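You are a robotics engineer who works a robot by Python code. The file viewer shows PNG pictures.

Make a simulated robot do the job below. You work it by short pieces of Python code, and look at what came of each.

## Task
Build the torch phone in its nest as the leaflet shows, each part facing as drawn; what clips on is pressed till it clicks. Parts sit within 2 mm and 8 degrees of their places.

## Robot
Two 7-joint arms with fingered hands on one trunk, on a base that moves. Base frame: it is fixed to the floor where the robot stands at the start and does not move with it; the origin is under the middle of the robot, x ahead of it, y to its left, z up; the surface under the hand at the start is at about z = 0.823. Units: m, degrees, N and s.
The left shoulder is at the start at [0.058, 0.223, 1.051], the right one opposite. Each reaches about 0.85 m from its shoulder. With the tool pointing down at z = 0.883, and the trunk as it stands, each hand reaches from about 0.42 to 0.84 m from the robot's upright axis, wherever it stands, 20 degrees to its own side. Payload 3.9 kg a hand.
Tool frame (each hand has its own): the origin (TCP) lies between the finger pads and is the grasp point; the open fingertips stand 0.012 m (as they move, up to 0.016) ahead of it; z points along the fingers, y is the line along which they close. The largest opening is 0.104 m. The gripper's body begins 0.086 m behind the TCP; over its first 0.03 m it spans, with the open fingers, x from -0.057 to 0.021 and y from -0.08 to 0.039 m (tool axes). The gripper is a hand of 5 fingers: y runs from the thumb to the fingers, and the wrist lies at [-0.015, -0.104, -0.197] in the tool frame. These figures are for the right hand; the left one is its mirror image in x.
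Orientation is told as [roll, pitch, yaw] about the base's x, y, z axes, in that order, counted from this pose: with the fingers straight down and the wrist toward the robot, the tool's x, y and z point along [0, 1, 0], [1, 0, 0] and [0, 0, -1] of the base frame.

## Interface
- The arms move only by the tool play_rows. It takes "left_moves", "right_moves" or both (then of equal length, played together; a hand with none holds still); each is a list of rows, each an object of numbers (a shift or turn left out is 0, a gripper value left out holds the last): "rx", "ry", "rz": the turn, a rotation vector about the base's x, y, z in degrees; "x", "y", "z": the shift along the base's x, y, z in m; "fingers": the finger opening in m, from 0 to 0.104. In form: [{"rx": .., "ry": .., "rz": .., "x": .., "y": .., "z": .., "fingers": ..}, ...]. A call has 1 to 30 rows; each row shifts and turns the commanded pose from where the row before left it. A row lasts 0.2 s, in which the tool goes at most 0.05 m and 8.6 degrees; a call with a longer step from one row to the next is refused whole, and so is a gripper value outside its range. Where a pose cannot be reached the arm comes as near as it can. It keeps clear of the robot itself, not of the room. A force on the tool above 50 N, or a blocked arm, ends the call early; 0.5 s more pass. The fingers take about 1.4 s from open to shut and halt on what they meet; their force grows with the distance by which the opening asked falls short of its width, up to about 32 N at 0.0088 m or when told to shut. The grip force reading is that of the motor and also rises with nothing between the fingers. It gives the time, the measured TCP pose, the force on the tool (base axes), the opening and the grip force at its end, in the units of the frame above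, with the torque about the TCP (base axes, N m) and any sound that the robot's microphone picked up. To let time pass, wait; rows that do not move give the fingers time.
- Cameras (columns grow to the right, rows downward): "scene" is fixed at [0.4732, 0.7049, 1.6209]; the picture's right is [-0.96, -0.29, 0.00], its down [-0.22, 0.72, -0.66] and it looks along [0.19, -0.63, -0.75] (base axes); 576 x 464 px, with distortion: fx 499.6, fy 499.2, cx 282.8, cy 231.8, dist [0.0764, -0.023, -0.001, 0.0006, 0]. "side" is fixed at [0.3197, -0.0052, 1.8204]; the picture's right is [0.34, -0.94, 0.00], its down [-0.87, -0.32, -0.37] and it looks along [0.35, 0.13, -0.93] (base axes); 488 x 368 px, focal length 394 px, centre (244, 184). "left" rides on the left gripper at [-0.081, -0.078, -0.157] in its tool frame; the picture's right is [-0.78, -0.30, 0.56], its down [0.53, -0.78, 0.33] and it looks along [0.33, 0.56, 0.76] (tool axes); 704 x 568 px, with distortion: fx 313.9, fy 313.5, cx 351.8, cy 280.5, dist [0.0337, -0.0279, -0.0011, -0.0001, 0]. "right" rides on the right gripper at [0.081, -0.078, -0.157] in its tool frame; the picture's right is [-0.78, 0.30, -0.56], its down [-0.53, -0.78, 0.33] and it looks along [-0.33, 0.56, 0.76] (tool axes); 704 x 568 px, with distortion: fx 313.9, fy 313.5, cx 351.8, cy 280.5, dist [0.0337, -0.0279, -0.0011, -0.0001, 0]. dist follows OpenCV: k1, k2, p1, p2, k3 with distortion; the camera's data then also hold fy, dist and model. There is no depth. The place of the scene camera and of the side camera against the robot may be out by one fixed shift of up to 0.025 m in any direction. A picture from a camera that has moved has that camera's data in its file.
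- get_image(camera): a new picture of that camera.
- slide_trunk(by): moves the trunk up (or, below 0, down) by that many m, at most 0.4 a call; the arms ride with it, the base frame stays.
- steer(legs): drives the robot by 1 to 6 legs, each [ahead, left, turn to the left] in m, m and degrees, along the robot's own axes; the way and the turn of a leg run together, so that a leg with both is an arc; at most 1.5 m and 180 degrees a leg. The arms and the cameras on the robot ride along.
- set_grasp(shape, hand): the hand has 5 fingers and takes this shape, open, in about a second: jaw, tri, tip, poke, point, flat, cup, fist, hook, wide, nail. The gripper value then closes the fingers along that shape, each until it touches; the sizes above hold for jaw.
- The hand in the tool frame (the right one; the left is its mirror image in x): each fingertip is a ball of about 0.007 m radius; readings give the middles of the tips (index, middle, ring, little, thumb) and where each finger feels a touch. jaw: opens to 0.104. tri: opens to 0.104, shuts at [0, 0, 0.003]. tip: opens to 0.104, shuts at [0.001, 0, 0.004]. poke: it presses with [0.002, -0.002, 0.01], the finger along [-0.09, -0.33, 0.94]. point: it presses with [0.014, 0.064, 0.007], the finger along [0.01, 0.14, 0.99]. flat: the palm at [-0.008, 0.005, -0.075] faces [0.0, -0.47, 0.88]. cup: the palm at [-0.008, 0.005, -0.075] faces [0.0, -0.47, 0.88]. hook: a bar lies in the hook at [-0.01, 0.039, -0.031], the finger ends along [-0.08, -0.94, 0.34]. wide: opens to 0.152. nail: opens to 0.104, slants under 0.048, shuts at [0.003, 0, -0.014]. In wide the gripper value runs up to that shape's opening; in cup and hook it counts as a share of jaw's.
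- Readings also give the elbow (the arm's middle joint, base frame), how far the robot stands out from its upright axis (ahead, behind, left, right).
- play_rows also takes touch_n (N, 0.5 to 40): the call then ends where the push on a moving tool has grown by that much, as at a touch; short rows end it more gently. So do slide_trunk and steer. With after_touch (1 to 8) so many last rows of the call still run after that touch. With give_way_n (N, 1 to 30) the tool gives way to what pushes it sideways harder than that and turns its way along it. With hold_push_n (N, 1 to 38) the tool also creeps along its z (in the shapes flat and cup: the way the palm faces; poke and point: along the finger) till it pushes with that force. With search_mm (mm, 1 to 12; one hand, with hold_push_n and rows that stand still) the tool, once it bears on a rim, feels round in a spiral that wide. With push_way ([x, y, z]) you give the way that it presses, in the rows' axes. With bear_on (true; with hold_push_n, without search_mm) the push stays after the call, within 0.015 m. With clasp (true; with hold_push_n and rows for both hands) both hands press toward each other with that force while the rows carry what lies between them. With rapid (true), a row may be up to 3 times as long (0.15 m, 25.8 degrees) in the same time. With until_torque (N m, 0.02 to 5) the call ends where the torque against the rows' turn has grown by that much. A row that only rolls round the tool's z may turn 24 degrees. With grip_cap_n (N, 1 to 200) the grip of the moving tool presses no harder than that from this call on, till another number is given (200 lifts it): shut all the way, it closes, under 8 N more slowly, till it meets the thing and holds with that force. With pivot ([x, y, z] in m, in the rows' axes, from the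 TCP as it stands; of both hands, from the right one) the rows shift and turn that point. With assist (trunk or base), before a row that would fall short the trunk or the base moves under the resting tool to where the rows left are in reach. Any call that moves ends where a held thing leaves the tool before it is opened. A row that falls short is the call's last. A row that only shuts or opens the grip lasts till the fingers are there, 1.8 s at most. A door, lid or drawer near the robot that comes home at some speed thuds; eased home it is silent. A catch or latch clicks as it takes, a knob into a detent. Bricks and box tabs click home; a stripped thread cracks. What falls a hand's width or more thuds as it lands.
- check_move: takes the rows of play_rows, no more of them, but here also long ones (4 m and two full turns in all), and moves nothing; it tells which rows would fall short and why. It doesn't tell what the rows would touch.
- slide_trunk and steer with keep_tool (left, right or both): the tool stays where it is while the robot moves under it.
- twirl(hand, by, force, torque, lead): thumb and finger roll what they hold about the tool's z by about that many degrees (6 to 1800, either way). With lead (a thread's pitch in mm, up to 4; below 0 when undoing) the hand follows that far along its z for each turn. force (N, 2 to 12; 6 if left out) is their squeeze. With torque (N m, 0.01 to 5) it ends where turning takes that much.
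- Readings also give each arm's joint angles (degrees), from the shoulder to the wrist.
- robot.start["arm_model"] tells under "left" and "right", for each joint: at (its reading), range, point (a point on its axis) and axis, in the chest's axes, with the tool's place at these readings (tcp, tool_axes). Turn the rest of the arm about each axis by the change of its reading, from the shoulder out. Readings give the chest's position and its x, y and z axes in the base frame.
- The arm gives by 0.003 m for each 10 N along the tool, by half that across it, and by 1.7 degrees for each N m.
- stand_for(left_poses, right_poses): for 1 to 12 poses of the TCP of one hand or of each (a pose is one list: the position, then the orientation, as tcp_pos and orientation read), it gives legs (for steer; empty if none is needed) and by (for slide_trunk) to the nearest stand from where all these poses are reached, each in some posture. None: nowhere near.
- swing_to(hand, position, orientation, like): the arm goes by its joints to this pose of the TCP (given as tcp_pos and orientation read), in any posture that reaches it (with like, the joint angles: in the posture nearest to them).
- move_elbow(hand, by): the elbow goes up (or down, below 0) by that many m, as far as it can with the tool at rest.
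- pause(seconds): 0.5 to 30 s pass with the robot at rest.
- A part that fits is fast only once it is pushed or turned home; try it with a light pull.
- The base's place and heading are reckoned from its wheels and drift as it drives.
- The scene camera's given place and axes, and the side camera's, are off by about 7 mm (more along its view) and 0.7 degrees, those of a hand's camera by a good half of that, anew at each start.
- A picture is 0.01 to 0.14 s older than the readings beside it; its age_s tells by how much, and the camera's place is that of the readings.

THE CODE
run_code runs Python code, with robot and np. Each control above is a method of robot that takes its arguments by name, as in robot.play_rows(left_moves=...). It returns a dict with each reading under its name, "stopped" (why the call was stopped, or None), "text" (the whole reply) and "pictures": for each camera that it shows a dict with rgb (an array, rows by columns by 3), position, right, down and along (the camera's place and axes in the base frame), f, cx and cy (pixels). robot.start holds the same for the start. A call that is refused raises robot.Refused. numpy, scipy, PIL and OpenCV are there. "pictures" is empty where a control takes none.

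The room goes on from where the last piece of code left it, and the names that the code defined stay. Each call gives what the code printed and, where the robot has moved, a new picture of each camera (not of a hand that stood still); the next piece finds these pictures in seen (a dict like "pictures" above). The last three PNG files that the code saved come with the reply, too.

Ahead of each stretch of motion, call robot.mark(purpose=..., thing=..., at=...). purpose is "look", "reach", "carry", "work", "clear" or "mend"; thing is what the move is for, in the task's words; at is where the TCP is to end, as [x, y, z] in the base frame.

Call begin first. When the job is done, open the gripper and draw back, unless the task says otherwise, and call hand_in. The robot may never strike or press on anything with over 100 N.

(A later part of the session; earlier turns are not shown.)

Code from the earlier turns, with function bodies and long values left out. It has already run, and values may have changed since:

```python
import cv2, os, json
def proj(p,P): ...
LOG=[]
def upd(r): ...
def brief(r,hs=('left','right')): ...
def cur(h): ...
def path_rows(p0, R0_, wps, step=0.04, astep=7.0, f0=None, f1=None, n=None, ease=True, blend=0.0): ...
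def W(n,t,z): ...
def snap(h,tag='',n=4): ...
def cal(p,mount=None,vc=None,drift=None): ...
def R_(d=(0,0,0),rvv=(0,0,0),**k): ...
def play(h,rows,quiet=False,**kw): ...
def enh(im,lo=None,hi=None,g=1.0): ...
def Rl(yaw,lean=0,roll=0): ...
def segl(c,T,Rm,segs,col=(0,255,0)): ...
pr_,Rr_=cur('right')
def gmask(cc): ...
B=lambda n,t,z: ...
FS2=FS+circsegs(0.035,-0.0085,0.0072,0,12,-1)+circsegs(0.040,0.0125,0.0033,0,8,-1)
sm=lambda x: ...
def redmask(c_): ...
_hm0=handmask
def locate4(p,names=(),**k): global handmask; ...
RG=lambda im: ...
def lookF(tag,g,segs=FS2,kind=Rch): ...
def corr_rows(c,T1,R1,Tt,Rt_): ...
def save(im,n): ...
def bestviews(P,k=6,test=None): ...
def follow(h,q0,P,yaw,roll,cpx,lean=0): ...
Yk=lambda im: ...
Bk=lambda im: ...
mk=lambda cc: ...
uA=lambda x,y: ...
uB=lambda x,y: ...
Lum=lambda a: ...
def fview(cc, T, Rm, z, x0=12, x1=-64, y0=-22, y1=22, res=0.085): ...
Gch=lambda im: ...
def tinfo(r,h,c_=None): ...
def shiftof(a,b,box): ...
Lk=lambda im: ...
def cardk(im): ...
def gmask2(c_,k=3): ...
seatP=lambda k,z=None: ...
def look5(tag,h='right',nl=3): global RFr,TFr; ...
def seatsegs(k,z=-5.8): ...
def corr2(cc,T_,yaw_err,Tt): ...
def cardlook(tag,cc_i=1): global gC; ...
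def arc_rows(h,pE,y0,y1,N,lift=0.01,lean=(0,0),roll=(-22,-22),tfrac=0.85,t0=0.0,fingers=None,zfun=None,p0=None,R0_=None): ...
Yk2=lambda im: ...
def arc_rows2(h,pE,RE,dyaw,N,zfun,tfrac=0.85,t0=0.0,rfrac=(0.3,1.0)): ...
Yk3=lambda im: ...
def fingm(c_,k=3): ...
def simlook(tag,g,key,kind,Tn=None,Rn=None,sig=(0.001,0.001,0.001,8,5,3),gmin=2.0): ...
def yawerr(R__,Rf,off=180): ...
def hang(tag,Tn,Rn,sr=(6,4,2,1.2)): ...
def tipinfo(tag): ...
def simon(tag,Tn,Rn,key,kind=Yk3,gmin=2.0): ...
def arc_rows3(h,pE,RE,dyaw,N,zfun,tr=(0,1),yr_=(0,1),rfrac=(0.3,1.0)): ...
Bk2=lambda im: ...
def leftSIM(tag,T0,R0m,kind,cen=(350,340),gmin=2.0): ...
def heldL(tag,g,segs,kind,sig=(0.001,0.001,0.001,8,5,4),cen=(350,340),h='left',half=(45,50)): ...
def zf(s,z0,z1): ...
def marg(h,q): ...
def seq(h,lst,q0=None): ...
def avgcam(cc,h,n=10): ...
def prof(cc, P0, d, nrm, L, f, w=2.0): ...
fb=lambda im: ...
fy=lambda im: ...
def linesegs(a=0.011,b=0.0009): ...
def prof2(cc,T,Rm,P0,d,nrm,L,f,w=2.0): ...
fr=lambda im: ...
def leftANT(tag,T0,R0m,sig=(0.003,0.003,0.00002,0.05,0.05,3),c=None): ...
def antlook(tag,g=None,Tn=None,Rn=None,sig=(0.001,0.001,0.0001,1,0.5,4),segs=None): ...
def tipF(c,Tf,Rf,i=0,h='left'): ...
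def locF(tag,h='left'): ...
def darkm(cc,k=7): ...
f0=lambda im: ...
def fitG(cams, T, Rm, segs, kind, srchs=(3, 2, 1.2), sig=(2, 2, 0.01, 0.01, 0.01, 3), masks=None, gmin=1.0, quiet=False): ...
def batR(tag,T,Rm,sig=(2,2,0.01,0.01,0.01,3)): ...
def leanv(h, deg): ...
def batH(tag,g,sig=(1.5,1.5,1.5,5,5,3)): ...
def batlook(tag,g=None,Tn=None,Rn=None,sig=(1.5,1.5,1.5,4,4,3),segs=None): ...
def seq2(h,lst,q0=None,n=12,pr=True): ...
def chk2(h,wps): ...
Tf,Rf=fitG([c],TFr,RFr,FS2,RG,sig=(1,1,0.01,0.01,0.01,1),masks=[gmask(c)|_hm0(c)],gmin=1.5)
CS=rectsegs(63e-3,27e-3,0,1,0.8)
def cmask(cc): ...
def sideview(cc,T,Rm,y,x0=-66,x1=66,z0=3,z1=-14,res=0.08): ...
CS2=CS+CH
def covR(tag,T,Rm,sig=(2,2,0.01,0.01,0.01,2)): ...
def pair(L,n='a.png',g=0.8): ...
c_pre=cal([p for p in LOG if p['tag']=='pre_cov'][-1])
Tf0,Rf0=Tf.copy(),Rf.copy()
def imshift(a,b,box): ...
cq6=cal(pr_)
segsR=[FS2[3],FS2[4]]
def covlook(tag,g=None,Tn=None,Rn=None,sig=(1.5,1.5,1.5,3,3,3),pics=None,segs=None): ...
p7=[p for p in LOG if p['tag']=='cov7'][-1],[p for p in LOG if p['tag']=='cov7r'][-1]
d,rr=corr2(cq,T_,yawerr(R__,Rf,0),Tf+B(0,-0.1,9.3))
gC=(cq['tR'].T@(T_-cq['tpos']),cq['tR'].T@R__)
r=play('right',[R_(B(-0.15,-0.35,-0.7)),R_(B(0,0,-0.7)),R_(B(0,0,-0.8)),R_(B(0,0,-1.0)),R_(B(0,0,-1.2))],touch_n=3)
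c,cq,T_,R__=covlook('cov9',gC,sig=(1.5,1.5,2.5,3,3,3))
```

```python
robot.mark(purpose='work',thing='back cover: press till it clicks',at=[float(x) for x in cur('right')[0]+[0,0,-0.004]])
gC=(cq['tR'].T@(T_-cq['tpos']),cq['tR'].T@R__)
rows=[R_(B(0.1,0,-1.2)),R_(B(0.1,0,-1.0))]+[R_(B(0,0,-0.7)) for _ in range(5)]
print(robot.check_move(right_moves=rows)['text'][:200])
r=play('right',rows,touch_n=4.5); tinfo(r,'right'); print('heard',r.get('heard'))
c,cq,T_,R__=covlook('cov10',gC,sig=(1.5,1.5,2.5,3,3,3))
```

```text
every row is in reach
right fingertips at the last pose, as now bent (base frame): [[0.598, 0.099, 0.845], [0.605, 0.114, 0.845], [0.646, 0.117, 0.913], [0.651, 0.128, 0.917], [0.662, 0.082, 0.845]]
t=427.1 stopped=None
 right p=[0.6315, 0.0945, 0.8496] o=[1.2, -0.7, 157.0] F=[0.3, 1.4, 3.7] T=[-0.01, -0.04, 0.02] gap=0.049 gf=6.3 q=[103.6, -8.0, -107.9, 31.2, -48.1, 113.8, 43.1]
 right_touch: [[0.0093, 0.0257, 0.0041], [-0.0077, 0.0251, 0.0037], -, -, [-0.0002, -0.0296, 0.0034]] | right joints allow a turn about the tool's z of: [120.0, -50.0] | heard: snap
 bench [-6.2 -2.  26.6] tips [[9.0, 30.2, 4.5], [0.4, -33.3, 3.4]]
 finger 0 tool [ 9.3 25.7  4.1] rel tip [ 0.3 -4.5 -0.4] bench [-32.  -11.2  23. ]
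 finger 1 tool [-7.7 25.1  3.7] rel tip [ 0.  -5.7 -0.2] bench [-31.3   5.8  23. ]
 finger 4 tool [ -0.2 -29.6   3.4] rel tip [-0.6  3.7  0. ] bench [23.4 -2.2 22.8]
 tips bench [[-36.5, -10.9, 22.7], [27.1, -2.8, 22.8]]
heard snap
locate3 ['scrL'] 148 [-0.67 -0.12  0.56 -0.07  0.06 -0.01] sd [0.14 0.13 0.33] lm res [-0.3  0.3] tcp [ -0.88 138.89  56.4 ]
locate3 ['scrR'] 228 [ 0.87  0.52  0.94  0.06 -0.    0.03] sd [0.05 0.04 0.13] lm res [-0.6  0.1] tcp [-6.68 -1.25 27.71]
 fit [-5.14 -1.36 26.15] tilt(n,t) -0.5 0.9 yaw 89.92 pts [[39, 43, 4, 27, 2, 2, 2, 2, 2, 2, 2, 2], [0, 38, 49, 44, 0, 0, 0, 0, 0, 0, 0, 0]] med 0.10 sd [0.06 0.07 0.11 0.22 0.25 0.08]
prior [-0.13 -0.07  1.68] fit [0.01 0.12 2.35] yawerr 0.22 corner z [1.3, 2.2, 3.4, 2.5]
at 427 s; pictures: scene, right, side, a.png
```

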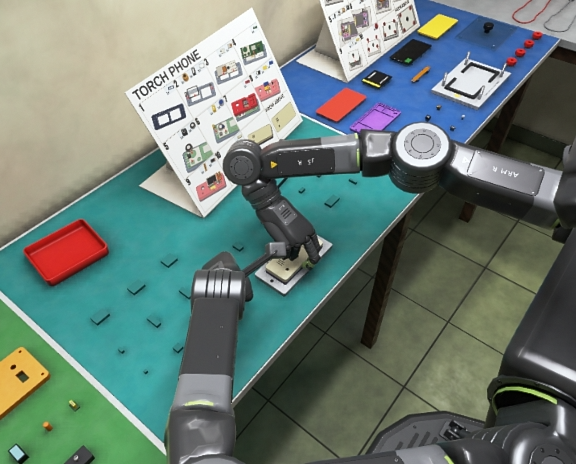

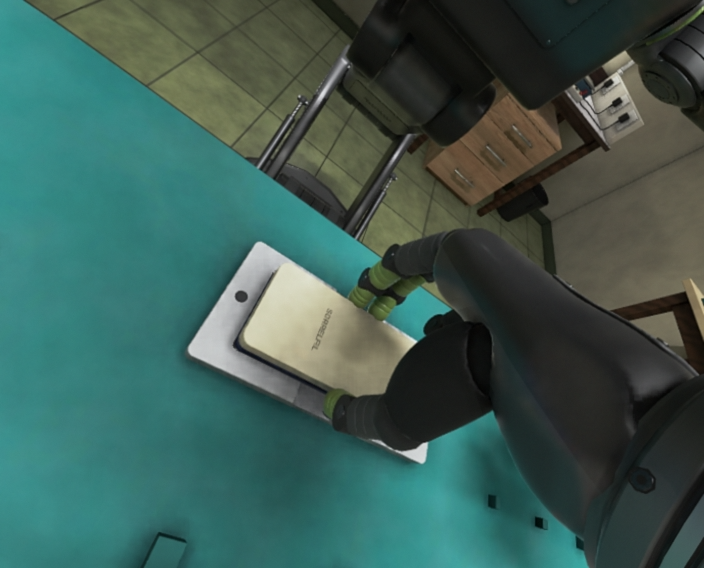

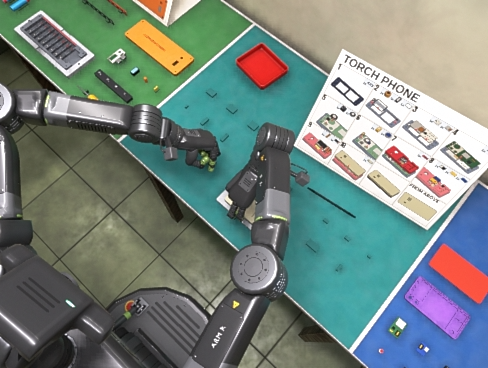

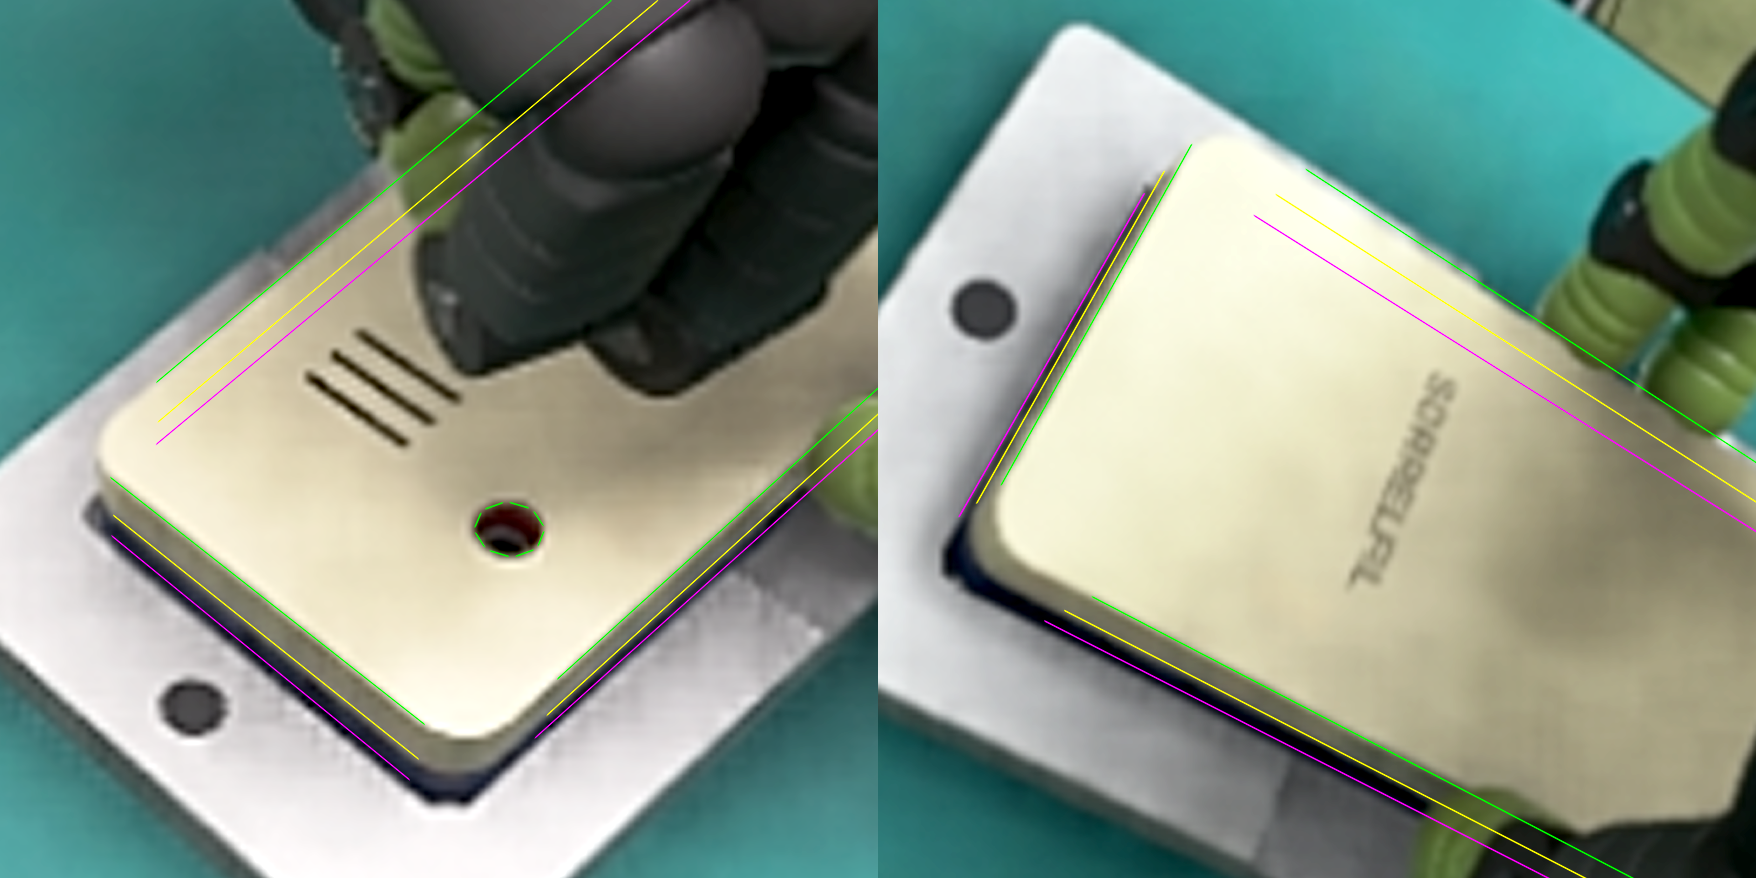

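```python
p,R=cur('right')
robot.mark(purpose='clear',thing='back cover',at=[float(x) for x in p+B(0,0,40)])
rows=[R_(B(0,0,0.6),fingers=0.072),R_(),R_(B(0,0,6)),R_(B(0,0,14)),R_(B(0,0,14),(0,0,2)),R_(B(0,0,6),(0,0,2))]
print(robot.check_move(right_moves=rows)['text'][:200])
r=play('right',rows[:1]); r=play('right',rows[2:]); print(r.get('heard'))
c,cq,T_,R__=covlook('cov11',Tn=Tf+[0,0,0.0018],Rn=Rf,sig=(1.5,1.5,2.5,3,3,3))
```

```text
every row is in reach
right fingertips at the last pose, as now bent (base frame): [[0.599, 0.096, 0.886], [0.604, 0.113, 0.885], [0.645, 0.118, 0.953], [0.649, 0.13, 0.958], [0.663, 0.084, 0.885]]
t=428.9 stopped=None
 right p=[0.6314, 0.0949, 0.849] o=[1.2, -0.7, 157.0] F=[-0.6, -0.1, -0.5] T=[0.0, 0.0, 0.02] gap=0.0718 gf=0.1 q=[103.5, -8.0, -107.9, 31.1, -48.1, 113.8, 43.0]
 right joints allow a turn about the tool's z of: [120.0, -50.0]
 bench [-6.4 -1.7 26. ] tips [[9.2, 43.5, 4.0], [-0.1, -43.5, 3.8]]
t=430.2 stopped=None
 right p=[0.6317, 0.0961, 0.8884] o=[1.4, -0.9, 161.1] F=[-0.3, 0.0, -0.3] T=[0.01, -0.01, -0.01] gap=0.0718 gf=0.0 q=[113.5, -13.6, -136.1, 28.8, -21.2, 114.7, 32.7]
 right joints allow a turn about the tool's z of: [120.0, 0.0]
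 bench [-6.6 -0.5 65.4] tips [[9.2, 43.5, 4.0], [-0.1, -43.5, 3.8]]
None
locate3 ['scrL'] 168 [-0.44 -0.12  0.4  -0.03  0.02 -0.04] sd [0.14 0.11 0.32] lm res [-0.3  0.2] tcp [ -0.63 138.95  56.36]
locate3 ['scrR'] 190 [1.24 0.25 0.77 0.03 0.02 0.03] sd [0.11 0.1  0.25] lm res [-0.4  0.1] tcp [-6.16 -0.71 65.56]
 fit [-5.12 -1.36 25.76] tilt(n,t) -0.2 0.0 yaw 89.90 pts [[39, 71, 9, 48, 2, 2, 2, 2, 2, 2, 2, 2], [0, 57, 43, 60, 2, 2, 2, 2, 2, 2, 2, 2]] med 0.12 sd [0.04 0.05 0.1  0.15 0.2  0.07]
prior [0.   0.01 1.8 ] fit [0.01 0.09 1.96] yawerr 0.21 corner z [1.7, 1.7, 2.2, 2.2]
at 430 s; pictures: scene, right, side, a.png
```

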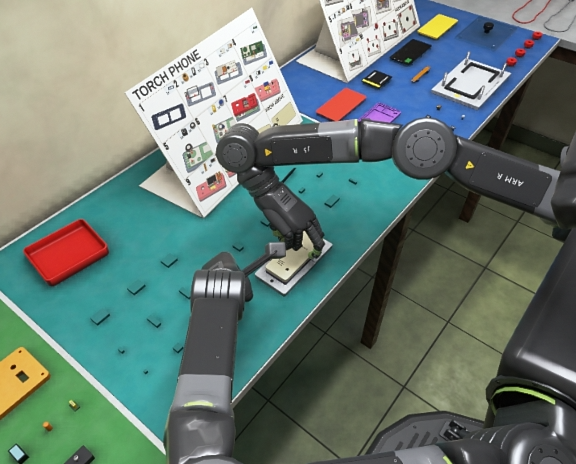

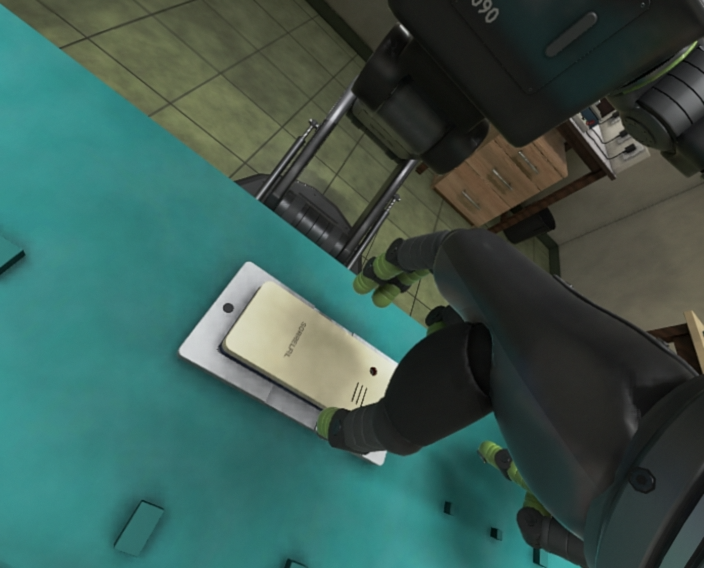

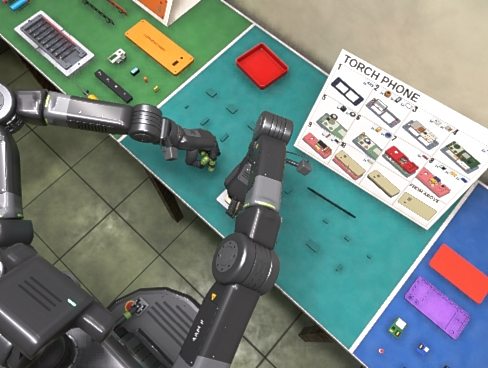

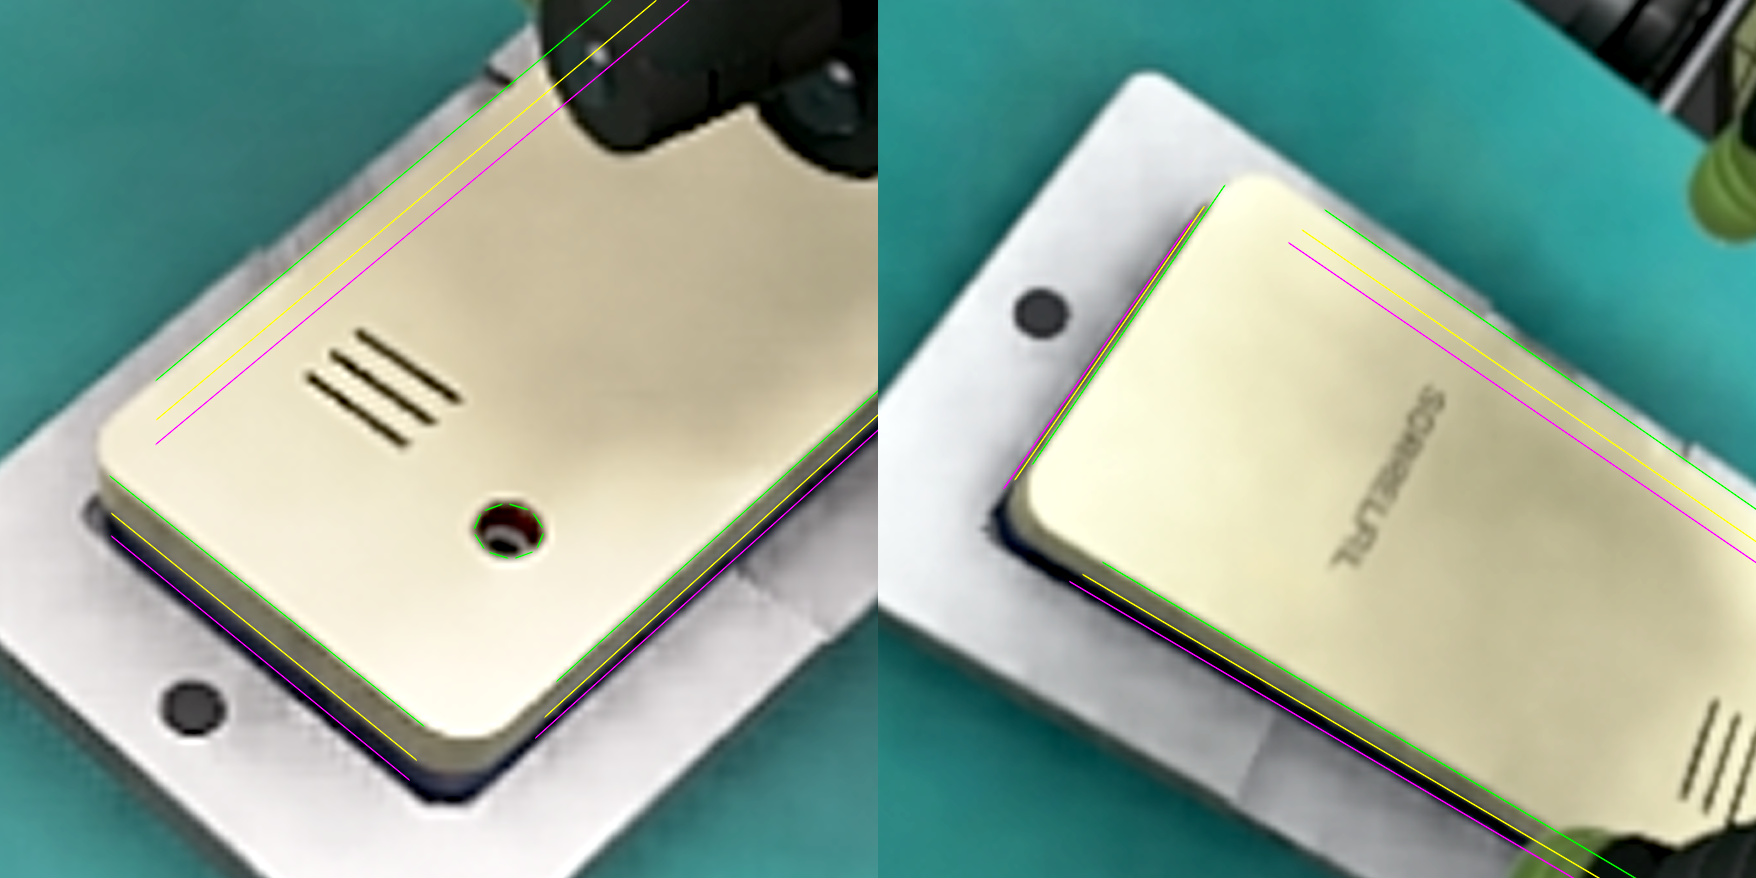

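```python
p,R=cur('right'); PR=W(-0.02,-0.20,0.10); RR_=Rl(-110,0,0)
N=13
rowsR=arc_rows3('right',PR,RR_,66,N,lambda s,z0,z1:z0+(z1-z0)*sm(np.clip((s-0.2)/0.8,0,1)))
pl,Rl0=cur('left'); rowsL=path_rows(pl,Rl0,[(W(-0.03,0.185,0.10),Rl0)],n=N)
for x in rowsR: x['fingers']=0.09
t=robot.check_move(left_moves=rowsL,right_moves=rowsR)['text']; print(t[:400])
if 'every row is in reach' in t:
    robot.mark(purpose='clear',thing='finished phone',at=[float(x) for x in PR])
    r=upd(robot.play_rows(left_moves=rowsL,right_moves=rowsR)); brief(r)
```

```text
max step 5.8 0.022
every row is in reach
left fingertips at the last pose, as now bent (base frame): [[0.676, 0.274, 0.922], [0.693, 0.298, 0.965], [0.703, 0.313, 0.967], [0.711, 0.325, 0.968], [0.683, 0.285, 0.965]]
right fingertips at the last pose, as now bent (base frame): [[0.519, -0.122, 0.92], [0.507, -0.111, 0.921], [0.528, -0.062, 0.979], [0.521, -0.054, 0.986], [0.571, -0.052, 0.921]]
t=434.0 stopped=None
 left p=[0.6782, 0.2762, 0.9232] o=[-21.9, 0.1, -42.6] F=[-0.8, 0.0, -0.7] T=[0.03, -0.05, 0.02] gap=0.0 gf=0.0 q=[126.7, 62.2, -114.9, 112.0, 102.0, -43.0, 32.8]
 right p=[0.5405, -0.0845, 0.924] o=[-0.3, 0.0, -132.5] F=[-0.9, 0.5, -0.1] T=[0.02, 0.02, 0.01] gap=0.0891 gf=0.2 q=[130.8, 19.5, -125.9, 85.3, -68.2, 106.6, -18.5]
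 left joints allow a turn about the tool's z of: [170.0, -180.0] | right joints allow a turn about the tool's z of: [200.0, -150.0]
at 434 s; pictures: scene, right, left, side
```

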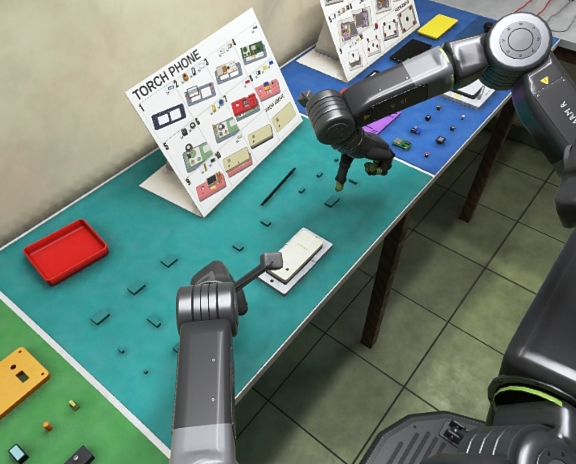

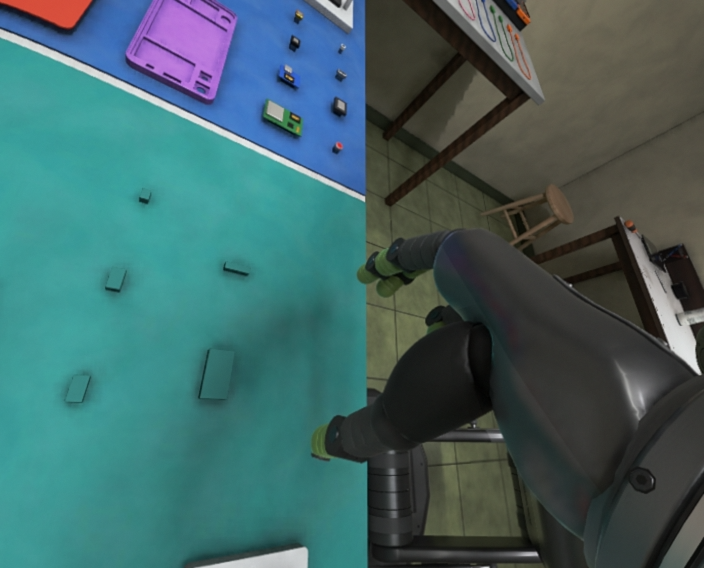

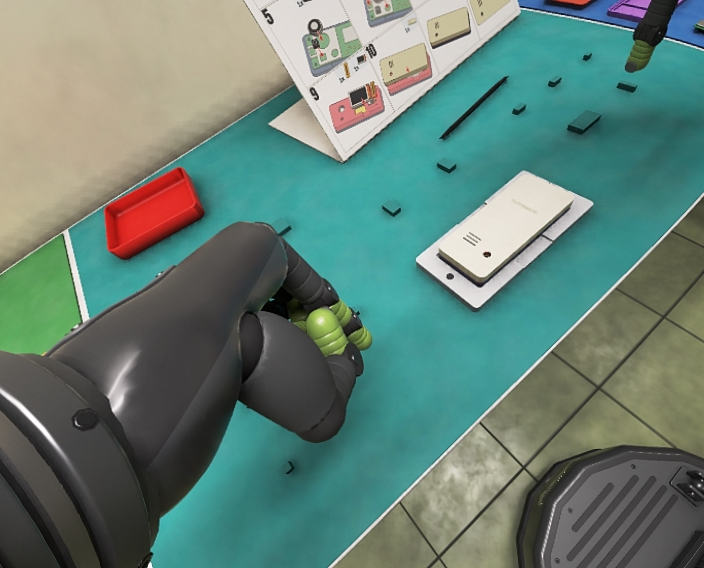

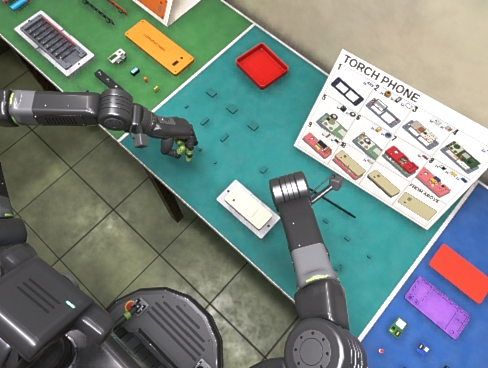

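```python
robot.mark(purpose='clear',thing='finished phone',at=[float(x) for x in cur('left')[0]])
r=upd(robot.set_grasp(shape='jaw',hand='left')); brief(r,('left',))
S0=robot.start['pictures']; ims=[]
for cam in ('scene','side'):
    now=np.mean([robot.get_image(camera=cam)['pictures'][cam]['rgb'] for _ in range(5)],0).astype(np.uint8)
    im=np.hstack([S0[cam]['rgb'],now]); ims.append(cv2.resize(im,(1760,int(im.shape[0]*1760/im.shape[1])),interpolation=cv2.INTER_CUBIC))
save(np.vstack(ims),'a.png')
c=locate4(snap('left','final',n=6),['scrL'])
Te,Re=fitG([c],T_,R__,CS2,lambda im: im[...,1]+im[...,0],sig=(1.5,1.5,0.01,0.01,0.01,2),masks=[cmask(c)],gmin=2)
save(enh(fview(c,Te,Re,0,x0=80,x1=-80,y0=-45,y1=45,res=0.12),g=1.0),'b.png')
```

```text
t=434.9 stopped=None
 left p=[0.6781, 0.2761, 0.9232] o=[-22.0, 0.1, -42.7] F=[-0.6, 0.6, 0.6] T=[0.0, -0.01, 0.0] gap=0.0945 gf=0.2 q=[126.7, 62.2, -114.9, 112.0, 102.0, -43.0, 32.8]
locate3 ['scrL'] 214 [ 0.31 -0.26  0.25 -0.08  0.05 -0.03] sd [0.22 0.17 0.45] lm res [-0.3  0.5] tcp [-31.68 183.83 100.68]
 fit [-5.23 -1.42 25.76] tilt(n,t) -0.2 0.0 yaw 89.78 pts [[30, 67, 24, 55, 2, 2, 2, 2, 2, 2, 2, 2]] med 0.10 sd [0.06 0.1  0.01 0.01 0.01 0.11]
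at 435 s; pictures: scene, left, side, a.png, b.png
```

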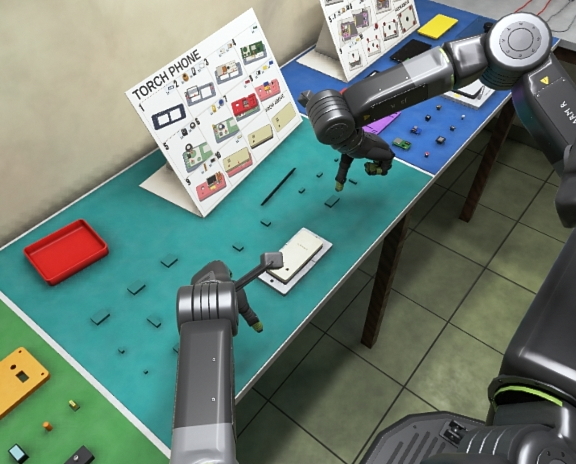

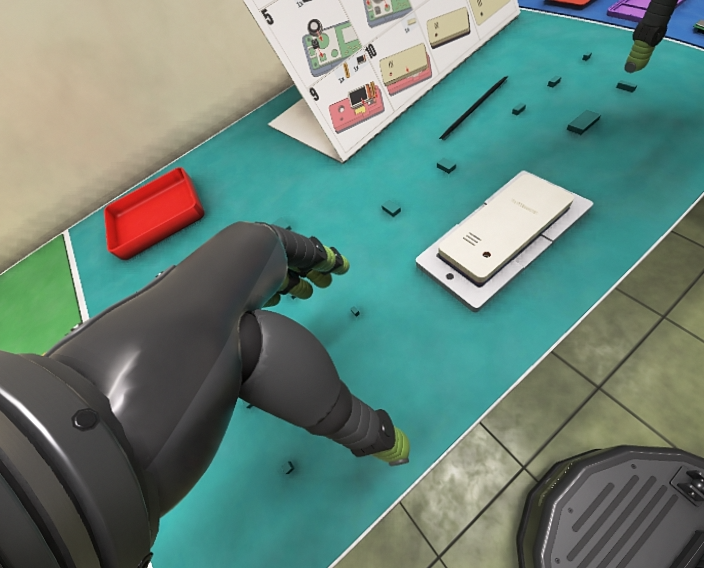

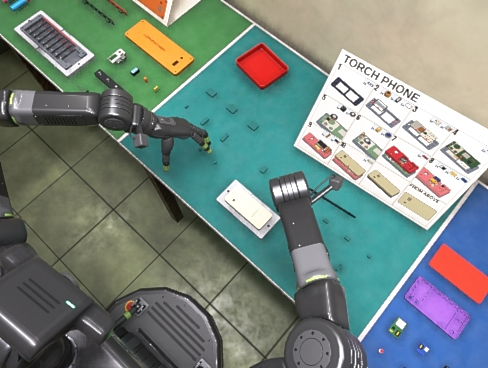

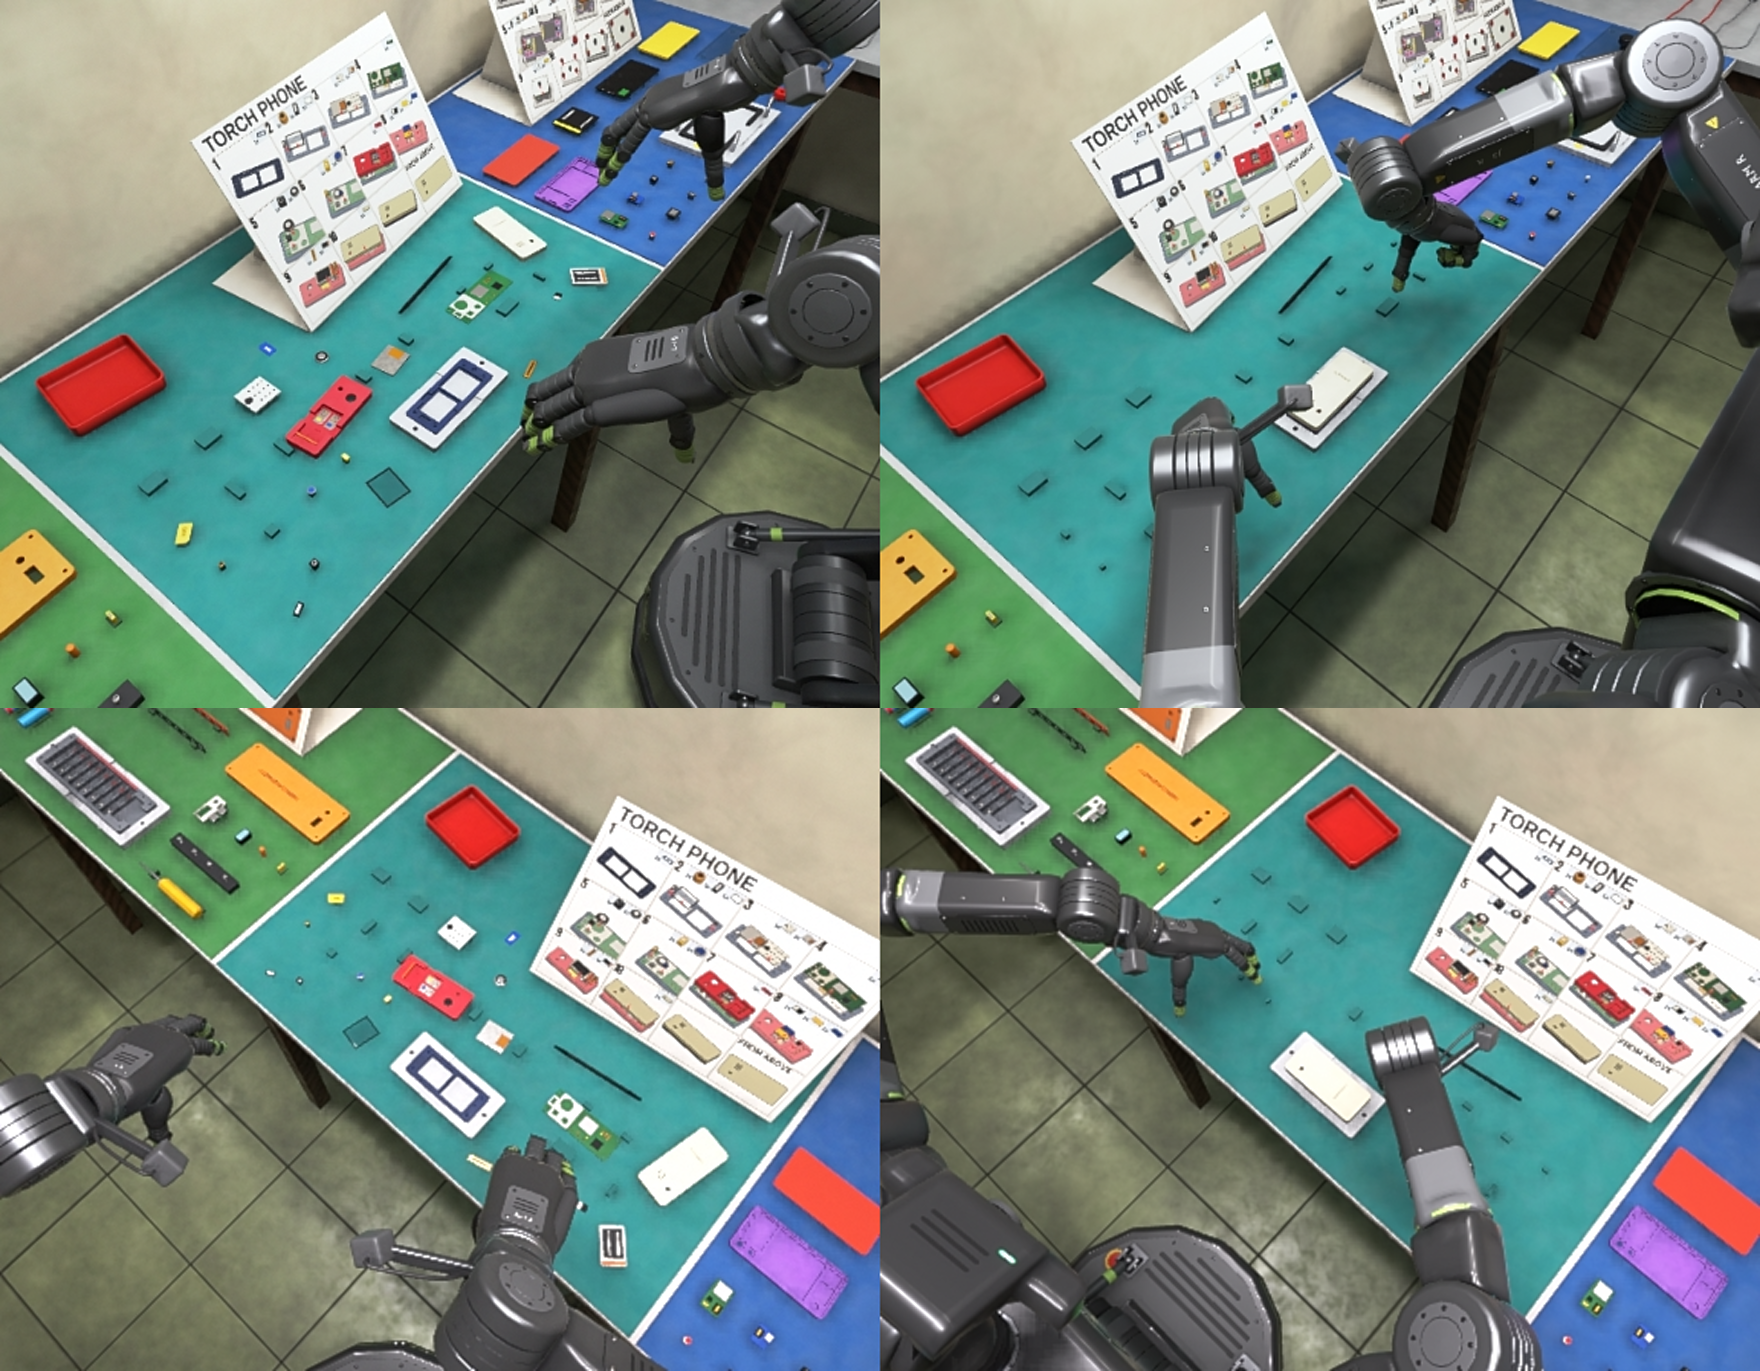

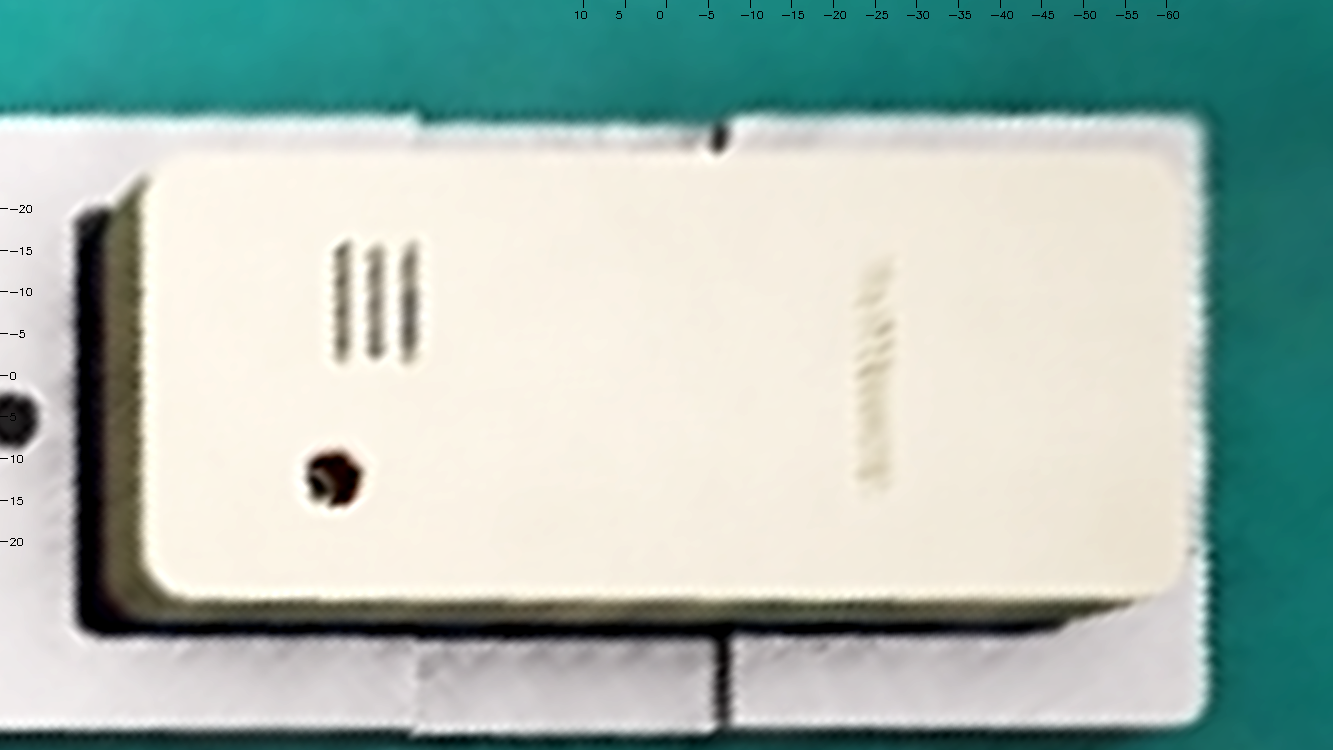

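Request:
hand_in()

```text
Handed in.
```

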